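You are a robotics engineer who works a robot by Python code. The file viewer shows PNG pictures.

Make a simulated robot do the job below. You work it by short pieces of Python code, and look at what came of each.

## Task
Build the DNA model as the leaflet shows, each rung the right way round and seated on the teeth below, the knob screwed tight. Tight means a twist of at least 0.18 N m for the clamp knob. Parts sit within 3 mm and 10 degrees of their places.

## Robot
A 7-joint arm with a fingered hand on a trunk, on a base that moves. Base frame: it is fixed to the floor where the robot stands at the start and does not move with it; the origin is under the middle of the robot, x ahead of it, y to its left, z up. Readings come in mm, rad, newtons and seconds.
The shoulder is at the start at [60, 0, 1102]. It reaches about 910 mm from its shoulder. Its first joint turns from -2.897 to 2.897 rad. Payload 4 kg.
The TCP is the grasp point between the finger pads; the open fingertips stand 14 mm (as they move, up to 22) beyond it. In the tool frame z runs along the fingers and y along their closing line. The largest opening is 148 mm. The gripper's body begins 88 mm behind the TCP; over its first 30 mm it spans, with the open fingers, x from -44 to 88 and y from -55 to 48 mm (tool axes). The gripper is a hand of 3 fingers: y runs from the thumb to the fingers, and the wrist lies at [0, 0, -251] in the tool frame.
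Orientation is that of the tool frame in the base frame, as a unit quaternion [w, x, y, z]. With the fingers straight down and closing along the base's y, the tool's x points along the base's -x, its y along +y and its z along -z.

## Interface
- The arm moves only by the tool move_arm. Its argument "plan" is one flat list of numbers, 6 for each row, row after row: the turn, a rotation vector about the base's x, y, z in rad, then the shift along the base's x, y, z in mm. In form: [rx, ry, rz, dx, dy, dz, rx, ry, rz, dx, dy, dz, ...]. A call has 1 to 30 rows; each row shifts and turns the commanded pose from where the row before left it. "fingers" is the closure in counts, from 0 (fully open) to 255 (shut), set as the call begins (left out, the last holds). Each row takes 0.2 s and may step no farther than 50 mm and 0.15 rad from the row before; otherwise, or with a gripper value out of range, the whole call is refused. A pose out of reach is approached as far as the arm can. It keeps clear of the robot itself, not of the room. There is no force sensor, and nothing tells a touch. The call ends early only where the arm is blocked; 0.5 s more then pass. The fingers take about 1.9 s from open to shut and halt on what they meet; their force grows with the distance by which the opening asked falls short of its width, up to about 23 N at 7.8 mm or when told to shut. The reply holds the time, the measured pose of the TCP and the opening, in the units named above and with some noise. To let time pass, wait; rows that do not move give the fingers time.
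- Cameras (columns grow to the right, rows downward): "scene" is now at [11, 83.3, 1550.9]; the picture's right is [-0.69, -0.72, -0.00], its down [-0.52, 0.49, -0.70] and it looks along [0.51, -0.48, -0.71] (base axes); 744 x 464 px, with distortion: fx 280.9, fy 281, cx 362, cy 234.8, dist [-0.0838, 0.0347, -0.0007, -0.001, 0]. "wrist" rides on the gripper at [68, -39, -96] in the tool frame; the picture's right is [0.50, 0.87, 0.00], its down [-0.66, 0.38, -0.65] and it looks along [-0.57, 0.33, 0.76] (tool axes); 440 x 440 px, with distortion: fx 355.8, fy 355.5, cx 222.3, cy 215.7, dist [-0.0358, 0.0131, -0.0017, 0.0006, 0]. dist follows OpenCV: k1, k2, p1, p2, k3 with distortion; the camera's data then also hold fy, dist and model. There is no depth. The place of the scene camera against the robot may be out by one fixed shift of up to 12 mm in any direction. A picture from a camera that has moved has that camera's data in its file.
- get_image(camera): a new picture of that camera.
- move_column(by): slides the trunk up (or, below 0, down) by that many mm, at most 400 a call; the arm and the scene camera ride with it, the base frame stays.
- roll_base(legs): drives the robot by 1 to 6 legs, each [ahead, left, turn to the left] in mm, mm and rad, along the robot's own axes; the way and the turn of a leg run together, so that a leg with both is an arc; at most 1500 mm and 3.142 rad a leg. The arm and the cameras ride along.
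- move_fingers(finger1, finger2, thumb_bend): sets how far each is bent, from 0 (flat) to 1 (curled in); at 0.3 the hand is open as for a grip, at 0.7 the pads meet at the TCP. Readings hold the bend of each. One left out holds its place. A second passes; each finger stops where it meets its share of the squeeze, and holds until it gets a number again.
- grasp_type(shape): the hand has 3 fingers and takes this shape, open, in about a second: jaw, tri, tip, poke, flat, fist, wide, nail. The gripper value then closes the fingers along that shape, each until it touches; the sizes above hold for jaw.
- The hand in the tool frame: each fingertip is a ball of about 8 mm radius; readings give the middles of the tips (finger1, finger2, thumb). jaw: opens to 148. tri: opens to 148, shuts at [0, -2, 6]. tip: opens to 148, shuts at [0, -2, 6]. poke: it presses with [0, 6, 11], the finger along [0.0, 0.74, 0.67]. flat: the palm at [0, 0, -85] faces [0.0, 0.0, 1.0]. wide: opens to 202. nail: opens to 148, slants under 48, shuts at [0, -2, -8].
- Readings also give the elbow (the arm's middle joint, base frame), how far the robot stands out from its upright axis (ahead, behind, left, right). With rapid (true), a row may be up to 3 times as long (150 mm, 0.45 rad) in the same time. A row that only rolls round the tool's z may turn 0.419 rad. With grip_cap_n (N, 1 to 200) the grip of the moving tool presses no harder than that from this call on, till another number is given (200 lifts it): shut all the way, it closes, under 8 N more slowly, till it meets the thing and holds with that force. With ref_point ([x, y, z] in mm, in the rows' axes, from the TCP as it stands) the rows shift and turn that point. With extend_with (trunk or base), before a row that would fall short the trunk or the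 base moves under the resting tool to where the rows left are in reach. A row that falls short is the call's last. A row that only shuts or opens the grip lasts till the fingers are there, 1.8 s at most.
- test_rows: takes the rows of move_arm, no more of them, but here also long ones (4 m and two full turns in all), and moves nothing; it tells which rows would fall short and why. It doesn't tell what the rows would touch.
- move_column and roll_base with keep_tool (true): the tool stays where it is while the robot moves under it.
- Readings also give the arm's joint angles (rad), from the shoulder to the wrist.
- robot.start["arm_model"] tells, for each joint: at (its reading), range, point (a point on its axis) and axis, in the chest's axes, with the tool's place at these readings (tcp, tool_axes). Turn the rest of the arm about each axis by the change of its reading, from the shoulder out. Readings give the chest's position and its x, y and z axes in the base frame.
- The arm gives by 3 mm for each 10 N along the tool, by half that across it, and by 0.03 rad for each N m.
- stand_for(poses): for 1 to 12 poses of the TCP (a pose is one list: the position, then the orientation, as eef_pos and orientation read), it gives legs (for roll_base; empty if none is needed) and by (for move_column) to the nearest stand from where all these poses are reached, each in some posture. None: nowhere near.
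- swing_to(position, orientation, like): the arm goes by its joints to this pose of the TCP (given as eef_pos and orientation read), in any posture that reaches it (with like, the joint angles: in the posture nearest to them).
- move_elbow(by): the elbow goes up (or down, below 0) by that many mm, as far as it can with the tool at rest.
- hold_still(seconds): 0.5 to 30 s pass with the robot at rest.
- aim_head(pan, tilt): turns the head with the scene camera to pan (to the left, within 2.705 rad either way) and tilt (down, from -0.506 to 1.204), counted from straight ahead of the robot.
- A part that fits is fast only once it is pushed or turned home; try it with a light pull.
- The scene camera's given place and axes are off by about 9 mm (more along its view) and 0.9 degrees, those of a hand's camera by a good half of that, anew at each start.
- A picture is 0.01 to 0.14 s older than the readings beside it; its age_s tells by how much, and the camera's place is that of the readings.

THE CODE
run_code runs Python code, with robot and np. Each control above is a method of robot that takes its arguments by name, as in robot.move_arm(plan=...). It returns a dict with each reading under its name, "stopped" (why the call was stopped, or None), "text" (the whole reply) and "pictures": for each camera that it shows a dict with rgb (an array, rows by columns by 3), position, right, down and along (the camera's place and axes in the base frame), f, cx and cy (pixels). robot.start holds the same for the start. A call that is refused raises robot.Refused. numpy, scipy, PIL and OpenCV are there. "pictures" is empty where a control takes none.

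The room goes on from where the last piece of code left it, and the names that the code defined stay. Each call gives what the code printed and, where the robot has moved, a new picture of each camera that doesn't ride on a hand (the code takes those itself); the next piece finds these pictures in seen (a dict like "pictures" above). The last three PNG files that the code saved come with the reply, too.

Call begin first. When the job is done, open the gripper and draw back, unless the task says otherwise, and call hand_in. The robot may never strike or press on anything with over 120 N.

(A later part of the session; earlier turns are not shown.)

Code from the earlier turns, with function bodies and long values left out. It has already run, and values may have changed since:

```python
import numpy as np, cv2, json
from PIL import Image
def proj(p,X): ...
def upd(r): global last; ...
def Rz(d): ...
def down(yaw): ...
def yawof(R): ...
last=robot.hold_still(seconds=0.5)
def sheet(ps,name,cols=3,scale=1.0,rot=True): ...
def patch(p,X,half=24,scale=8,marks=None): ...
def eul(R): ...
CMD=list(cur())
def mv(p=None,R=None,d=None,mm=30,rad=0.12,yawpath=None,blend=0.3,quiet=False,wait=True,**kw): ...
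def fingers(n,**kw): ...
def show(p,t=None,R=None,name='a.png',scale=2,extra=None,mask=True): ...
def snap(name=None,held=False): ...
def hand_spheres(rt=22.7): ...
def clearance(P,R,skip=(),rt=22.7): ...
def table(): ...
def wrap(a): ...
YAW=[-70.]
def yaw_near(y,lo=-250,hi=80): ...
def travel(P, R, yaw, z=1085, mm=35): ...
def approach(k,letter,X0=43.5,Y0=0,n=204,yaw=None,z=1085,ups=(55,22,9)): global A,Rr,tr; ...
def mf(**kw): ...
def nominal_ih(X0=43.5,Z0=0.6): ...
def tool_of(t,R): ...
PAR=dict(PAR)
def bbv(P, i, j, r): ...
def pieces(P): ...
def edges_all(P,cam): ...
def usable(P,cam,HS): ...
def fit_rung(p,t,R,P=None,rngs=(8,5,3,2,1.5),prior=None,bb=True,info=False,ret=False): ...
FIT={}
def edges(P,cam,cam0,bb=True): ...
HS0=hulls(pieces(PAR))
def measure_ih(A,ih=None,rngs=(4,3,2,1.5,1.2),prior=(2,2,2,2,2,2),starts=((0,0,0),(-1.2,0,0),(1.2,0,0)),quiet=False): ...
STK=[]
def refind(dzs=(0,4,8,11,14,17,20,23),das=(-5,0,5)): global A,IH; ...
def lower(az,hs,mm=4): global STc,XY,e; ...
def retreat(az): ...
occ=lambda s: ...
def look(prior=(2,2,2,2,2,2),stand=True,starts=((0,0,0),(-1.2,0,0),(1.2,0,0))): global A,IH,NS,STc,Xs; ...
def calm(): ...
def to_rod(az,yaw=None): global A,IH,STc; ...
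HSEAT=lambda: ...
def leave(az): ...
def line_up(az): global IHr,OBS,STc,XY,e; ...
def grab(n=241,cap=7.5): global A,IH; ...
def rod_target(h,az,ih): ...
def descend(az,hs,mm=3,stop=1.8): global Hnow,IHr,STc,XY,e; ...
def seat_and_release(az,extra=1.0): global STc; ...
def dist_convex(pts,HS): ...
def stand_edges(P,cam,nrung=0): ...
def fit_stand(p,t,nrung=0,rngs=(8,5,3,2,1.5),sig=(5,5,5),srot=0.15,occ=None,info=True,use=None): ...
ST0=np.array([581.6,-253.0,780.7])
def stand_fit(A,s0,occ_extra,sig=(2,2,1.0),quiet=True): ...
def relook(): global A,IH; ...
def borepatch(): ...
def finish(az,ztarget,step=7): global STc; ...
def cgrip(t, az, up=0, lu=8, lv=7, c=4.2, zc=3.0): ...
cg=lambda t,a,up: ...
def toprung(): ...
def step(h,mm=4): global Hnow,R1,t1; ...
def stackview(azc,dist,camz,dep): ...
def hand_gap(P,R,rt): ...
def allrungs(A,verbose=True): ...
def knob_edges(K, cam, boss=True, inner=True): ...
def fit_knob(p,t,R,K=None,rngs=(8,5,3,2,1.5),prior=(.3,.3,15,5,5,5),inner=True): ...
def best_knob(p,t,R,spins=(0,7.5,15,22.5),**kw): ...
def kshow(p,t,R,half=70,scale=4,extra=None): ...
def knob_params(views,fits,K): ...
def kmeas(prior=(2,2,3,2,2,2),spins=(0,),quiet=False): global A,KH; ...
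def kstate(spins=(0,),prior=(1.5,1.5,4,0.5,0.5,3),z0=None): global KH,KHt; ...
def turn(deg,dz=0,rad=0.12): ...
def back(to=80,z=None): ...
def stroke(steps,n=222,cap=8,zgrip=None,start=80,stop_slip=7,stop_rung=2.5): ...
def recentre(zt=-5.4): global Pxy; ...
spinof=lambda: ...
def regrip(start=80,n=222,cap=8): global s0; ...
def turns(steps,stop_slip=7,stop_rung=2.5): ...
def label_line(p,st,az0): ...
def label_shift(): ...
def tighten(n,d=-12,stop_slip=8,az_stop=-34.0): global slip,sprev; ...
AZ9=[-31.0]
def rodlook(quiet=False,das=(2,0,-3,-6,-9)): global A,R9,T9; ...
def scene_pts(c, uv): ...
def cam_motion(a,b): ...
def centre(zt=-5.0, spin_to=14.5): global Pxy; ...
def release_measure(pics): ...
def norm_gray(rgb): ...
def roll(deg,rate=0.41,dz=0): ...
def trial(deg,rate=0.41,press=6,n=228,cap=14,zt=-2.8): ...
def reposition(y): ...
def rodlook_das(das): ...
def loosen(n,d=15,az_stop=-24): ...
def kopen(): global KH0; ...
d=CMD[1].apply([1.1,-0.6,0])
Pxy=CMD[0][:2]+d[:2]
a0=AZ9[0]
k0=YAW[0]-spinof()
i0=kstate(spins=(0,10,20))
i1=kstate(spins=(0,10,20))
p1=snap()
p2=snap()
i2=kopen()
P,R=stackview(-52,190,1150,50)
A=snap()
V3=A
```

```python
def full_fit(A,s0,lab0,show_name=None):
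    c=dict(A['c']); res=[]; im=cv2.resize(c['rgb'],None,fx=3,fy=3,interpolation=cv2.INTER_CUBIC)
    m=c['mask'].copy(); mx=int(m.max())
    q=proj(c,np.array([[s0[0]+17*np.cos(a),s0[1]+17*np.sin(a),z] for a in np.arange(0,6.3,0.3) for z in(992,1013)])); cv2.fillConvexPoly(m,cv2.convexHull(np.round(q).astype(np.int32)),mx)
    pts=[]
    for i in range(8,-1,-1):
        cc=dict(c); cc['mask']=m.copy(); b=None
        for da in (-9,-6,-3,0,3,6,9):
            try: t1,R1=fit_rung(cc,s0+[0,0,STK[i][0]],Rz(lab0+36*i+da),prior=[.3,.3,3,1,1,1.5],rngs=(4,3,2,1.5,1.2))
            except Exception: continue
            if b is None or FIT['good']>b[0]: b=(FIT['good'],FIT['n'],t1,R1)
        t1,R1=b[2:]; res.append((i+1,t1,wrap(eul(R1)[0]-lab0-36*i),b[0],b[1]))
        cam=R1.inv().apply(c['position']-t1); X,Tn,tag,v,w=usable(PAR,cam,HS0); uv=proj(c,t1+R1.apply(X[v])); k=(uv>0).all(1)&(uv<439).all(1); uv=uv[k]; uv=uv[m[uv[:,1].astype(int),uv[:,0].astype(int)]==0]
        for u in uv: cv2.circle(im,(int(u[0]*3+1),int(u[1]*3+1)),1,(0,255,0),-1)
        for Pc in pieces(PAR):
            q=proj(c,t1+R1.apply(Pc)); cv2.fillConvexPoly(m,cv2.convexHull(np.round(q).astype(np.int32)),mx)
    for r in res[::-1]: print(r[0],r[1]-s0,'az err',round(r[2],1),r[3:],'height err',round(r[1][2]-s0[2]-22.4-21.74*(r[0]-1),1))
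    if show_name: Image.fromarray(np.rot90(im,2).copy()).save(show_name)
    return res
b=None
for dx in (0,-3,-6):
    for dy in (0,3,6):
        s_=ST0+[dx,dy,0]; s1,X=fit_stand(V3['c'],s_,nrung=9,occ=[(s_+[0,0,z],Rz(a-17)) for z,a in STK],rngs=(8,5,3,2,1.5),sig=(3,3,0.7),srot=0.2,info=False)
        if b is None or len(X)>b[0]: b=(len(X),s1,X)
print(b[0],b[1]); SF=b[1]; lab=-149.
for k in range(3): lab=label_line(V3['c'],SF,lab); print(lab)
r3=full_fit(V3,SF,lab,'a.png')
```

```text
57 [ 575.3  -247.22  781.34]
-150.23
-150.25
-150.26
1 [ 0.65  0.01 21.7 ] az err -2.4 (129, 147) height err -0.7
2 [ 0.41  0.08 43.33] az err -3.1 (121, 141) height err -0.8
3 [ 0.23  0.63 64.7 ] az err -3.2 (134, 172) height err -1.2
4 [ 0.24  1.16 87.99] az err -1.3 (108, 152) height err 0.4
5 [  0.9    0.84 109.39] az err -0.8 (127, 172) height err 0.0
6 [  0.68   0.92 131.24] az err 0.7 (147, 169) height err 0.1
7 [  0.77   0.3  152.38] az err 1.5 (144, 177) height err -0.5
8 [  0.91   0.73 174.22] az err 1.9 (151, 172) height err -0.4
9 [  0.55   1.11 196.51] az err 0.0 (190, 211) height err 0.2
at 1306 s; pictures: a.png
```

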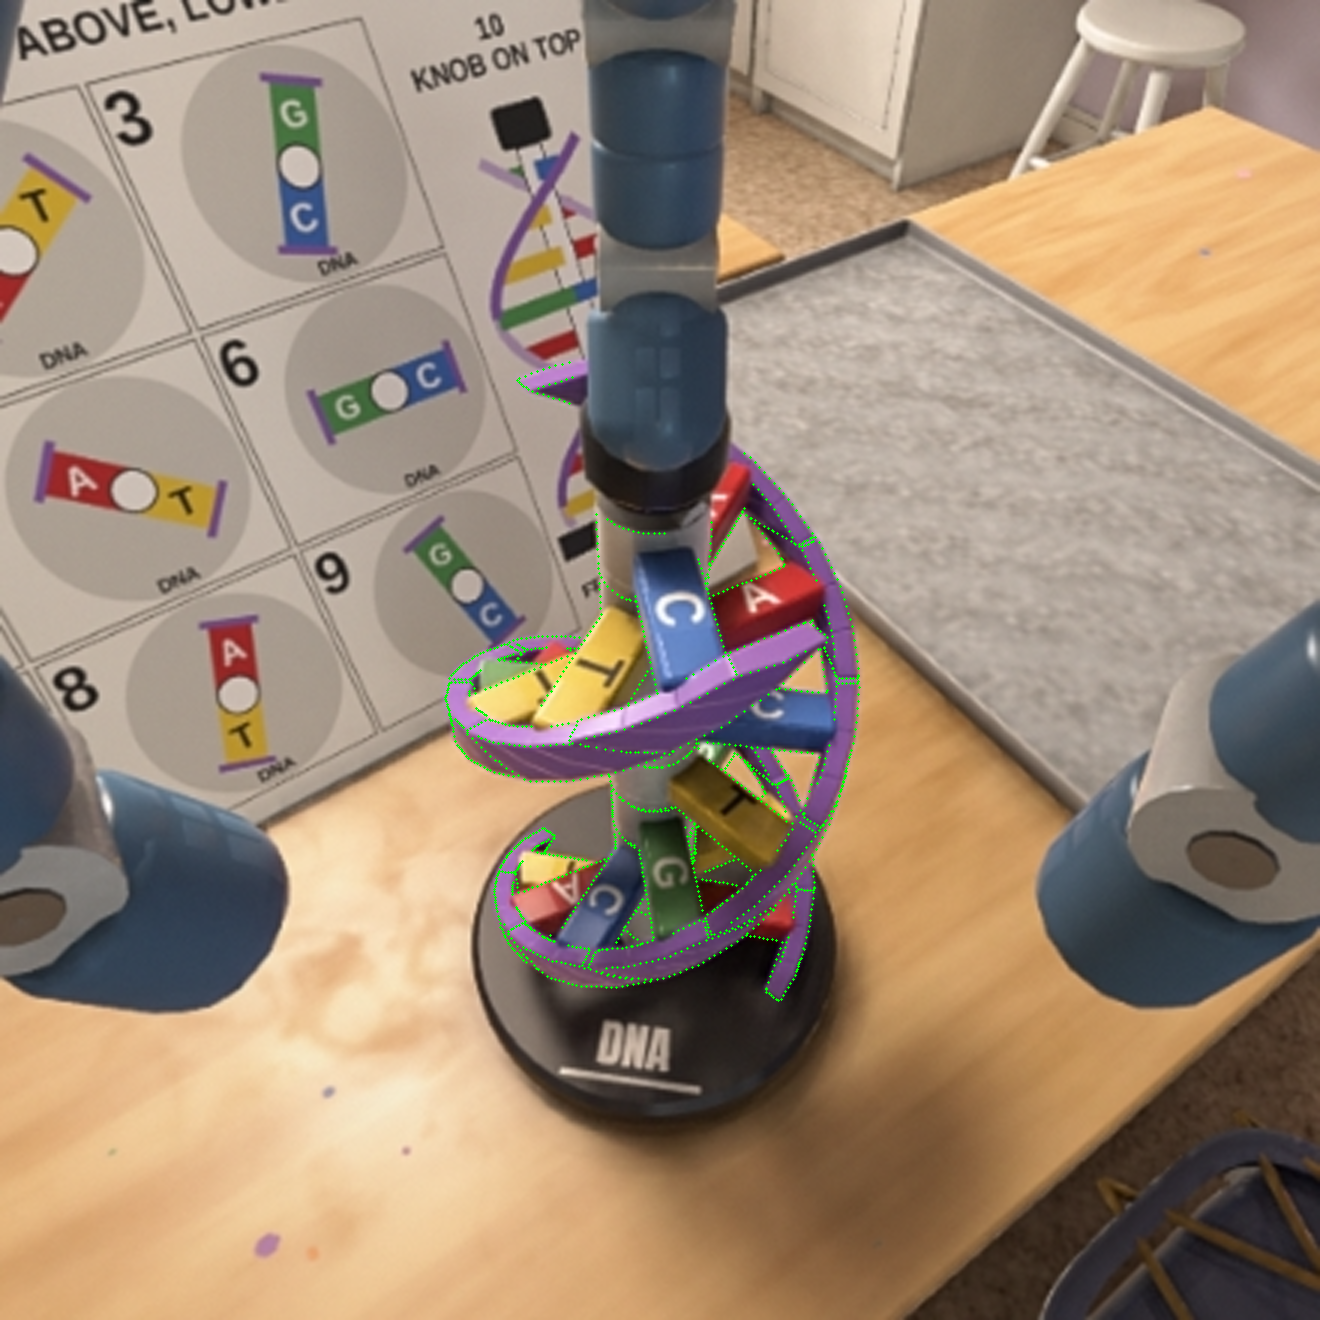

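```python
ST0=SF.copy()
mv([CMD[0][0],CMD[0][1],1095],mm=15,quiet=True); fingers(110)
P,R=stackview(95,290,985,3); print(P,hand_gap(P,R,50),clearance(P,R,rt=50))
assert hand_gap(P,R,50)>30
travel(P,R,65,z=1095); mv(P,R,mm=25); calm()
A=snap(); V4=A; r4=full_fit(V4,SF,lab)
Image.fromarray(A['rgb']).resize((1320,1320),Image.BICUBIC).rotate(180).save('a.png')
```

```text
fingers 110 83.4 [[42.3, 25.1, 6.4], [-43.0, 24.9, 5.2], [0.5, -50.2, 6.7]]
[ 590.08 -413.02  975.04] 63.50527758137051 {'rim': np.float64(169.91355872939522), 'knob': np.float64(232.99713787684104), 'leaf': np.float64(99.44333973678496)}
at [ 588.6 -413.8 1096. ] err [-1.48 -0.78  1.  ] rot [-0.07  0.19  0.22] q [0.702, 0.778, 1.084, 1.494, 0.134, 1.326, -2.766] open 83.5
at [ 592.4 -414.3  976.4] err [ 2.32 -1.28  1.36] rot [ 0.05  0.12 -0.1 ] q [0.703, 1.014, 1.08, 1.6, -0.07, 1.114, -2.786] open 83.5
1 [-0.38  1.47 21.19] az err -1.3 (123, 164) height err -1.2
2 [-0.12  1.1  43.86] az err -1.5 (75, 97) height err -0.3
3 [-0.14  0.66 65.02] az err -3.1 (129, 147) height err -0.9
4 [-0.8   0.47 86.96] az err -1.1 (114, 174) height err -0.7
5 [ -0.35   2.05 107.58] az err -1.1 (152, 217) height err -1.8
6 [  0.23   1.38 129.18] az err 0.4 (190, 262) height err -1.9
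7 [ -0.22  -0.11 151.45] az err 2.0 (172, 202) height err -1.4
8 [ -0.25  -0.11 174.4 ] az err 3.4 (82, 108) height err -0.2
9 [ -0.34  -0.02 194.7 ] az err -1.1 (242, 304) height err -1.6
at 1317 s; pictures: scene, a.png
```

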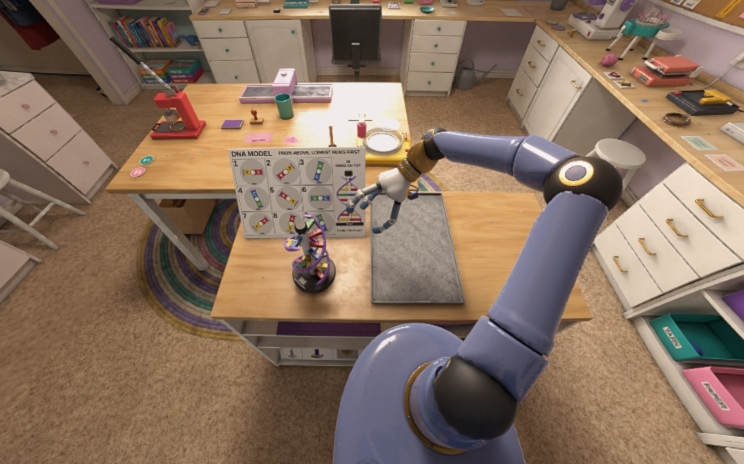

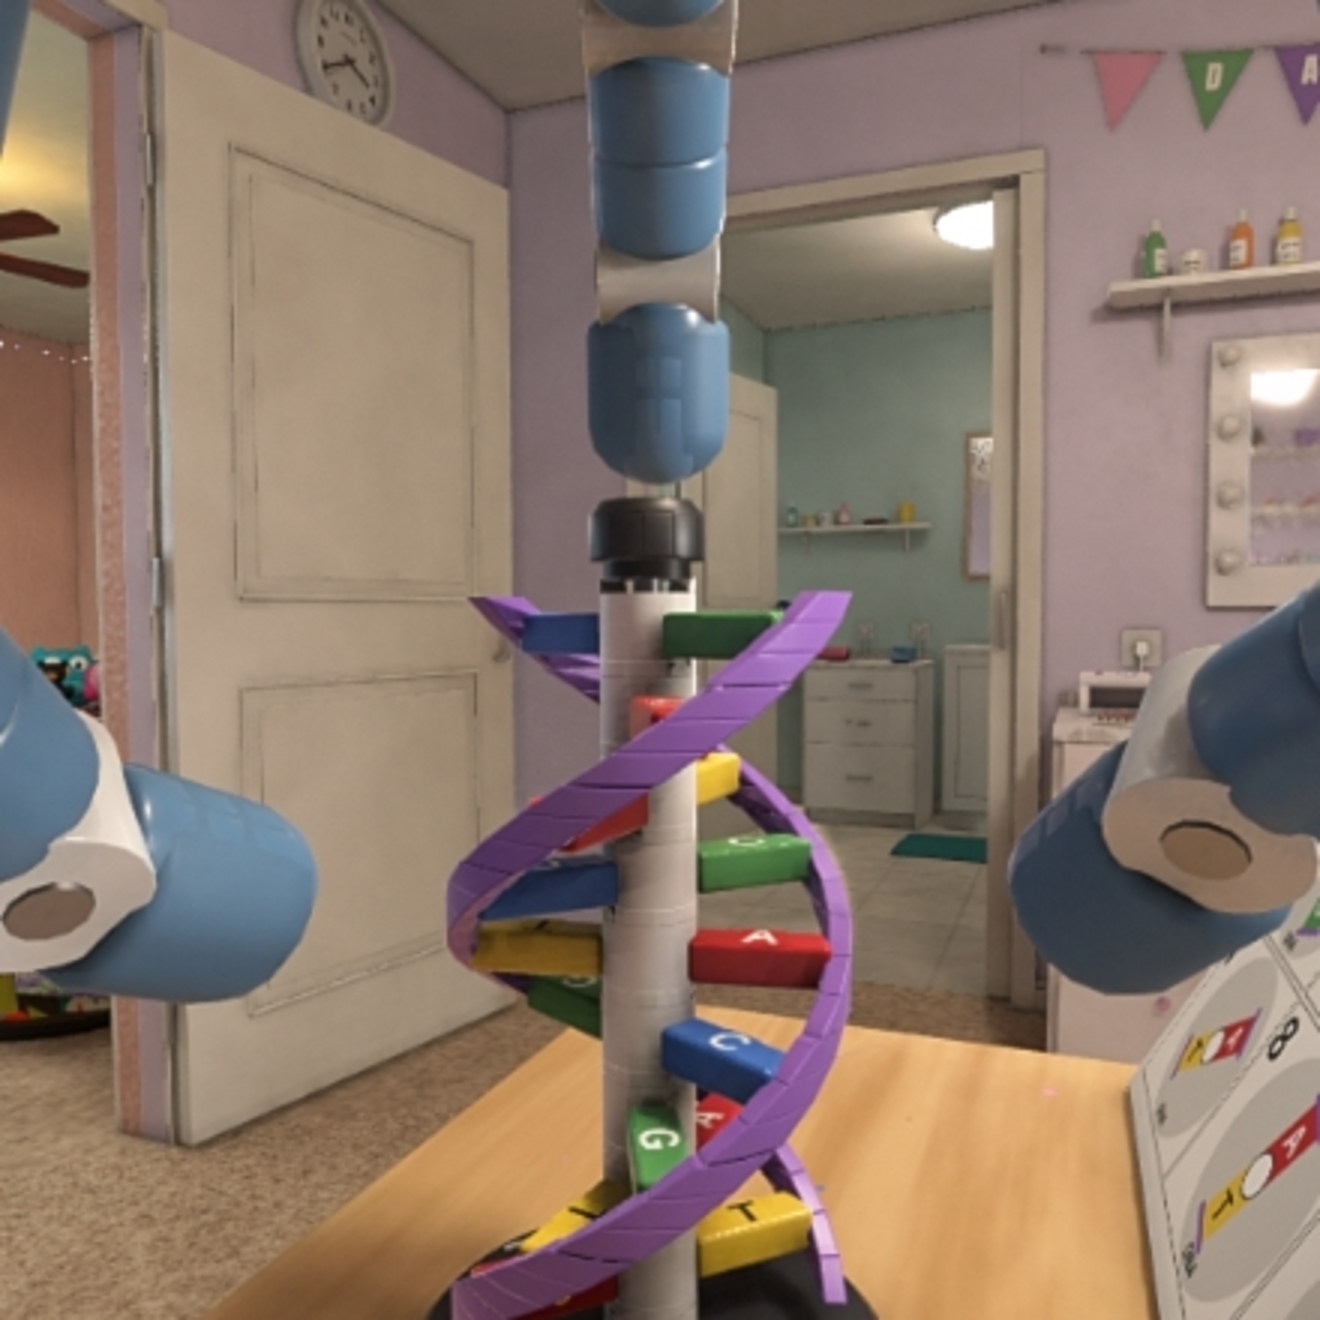

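```python
mv(CMD[0]+[0,-60,90],mm=20,quiet=True)
y=0; mv([540,-600,1090],down(y),yawpath=y-yawof(CMD[1]),mm=25); YAW[0]=y
fingers(0,grip_cap_n=200); upd(robot.hold_still(seconds=2)); print(label_shift())
S=robot.get_image(camera='scene')['pictures']['scene']
Image.fromarray(S['rgb'][130:330,200:480]).resize((1120,800),Image.BICUBIC).save('a.png')
```

```text
at [ 539.4 -601.7 1091.9] err [-0.6 -1.7  1.9] rot [-0.    0.23  0.11] q [0.707, 0.379, 0.799, 1.62, -0.283, 1.265, -1.723] open 83.5
fingers 0 147.3 [[70.9, 42.1, 5.7], [-70.5, 40.9, 6.7], [0.0, -81.9, 6.6]]
(-4.6, 0.4, 0.89)
at 1328 s; pictures: scene, a.png
```

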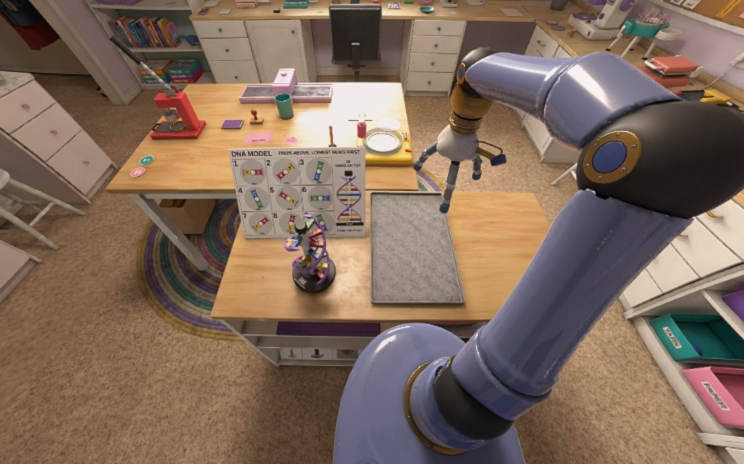

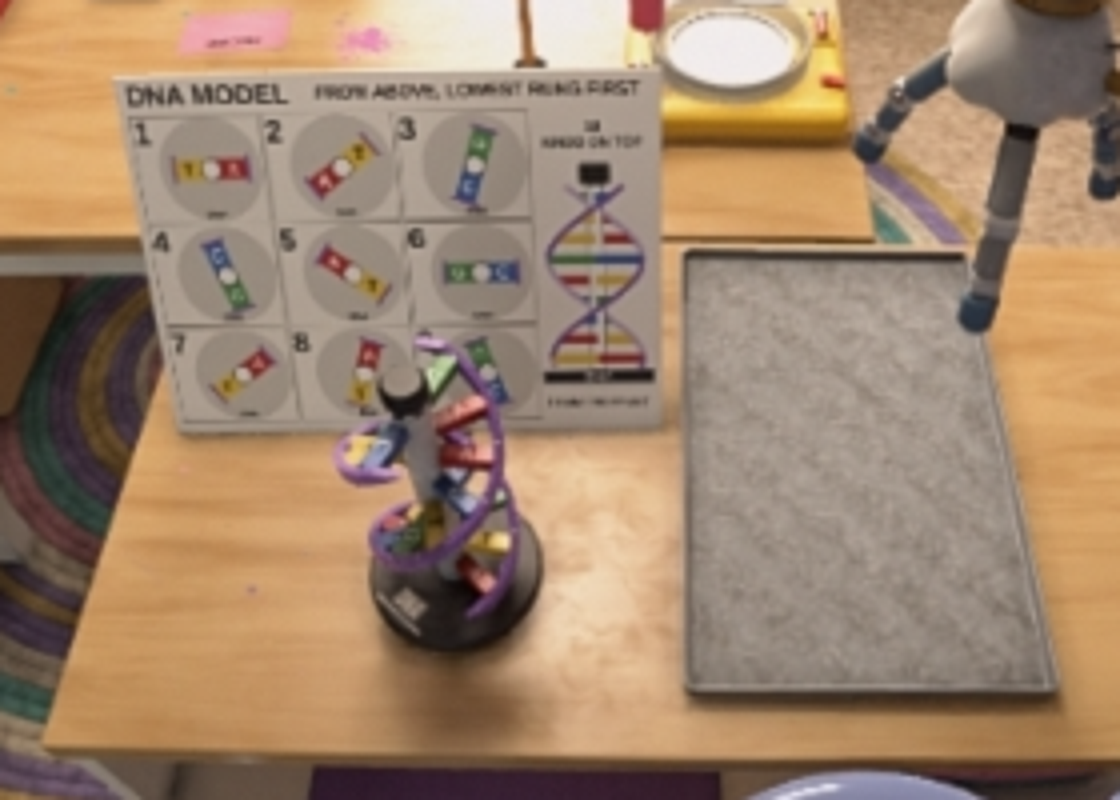

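Request:
hand_in()

```text
Handed in.
```

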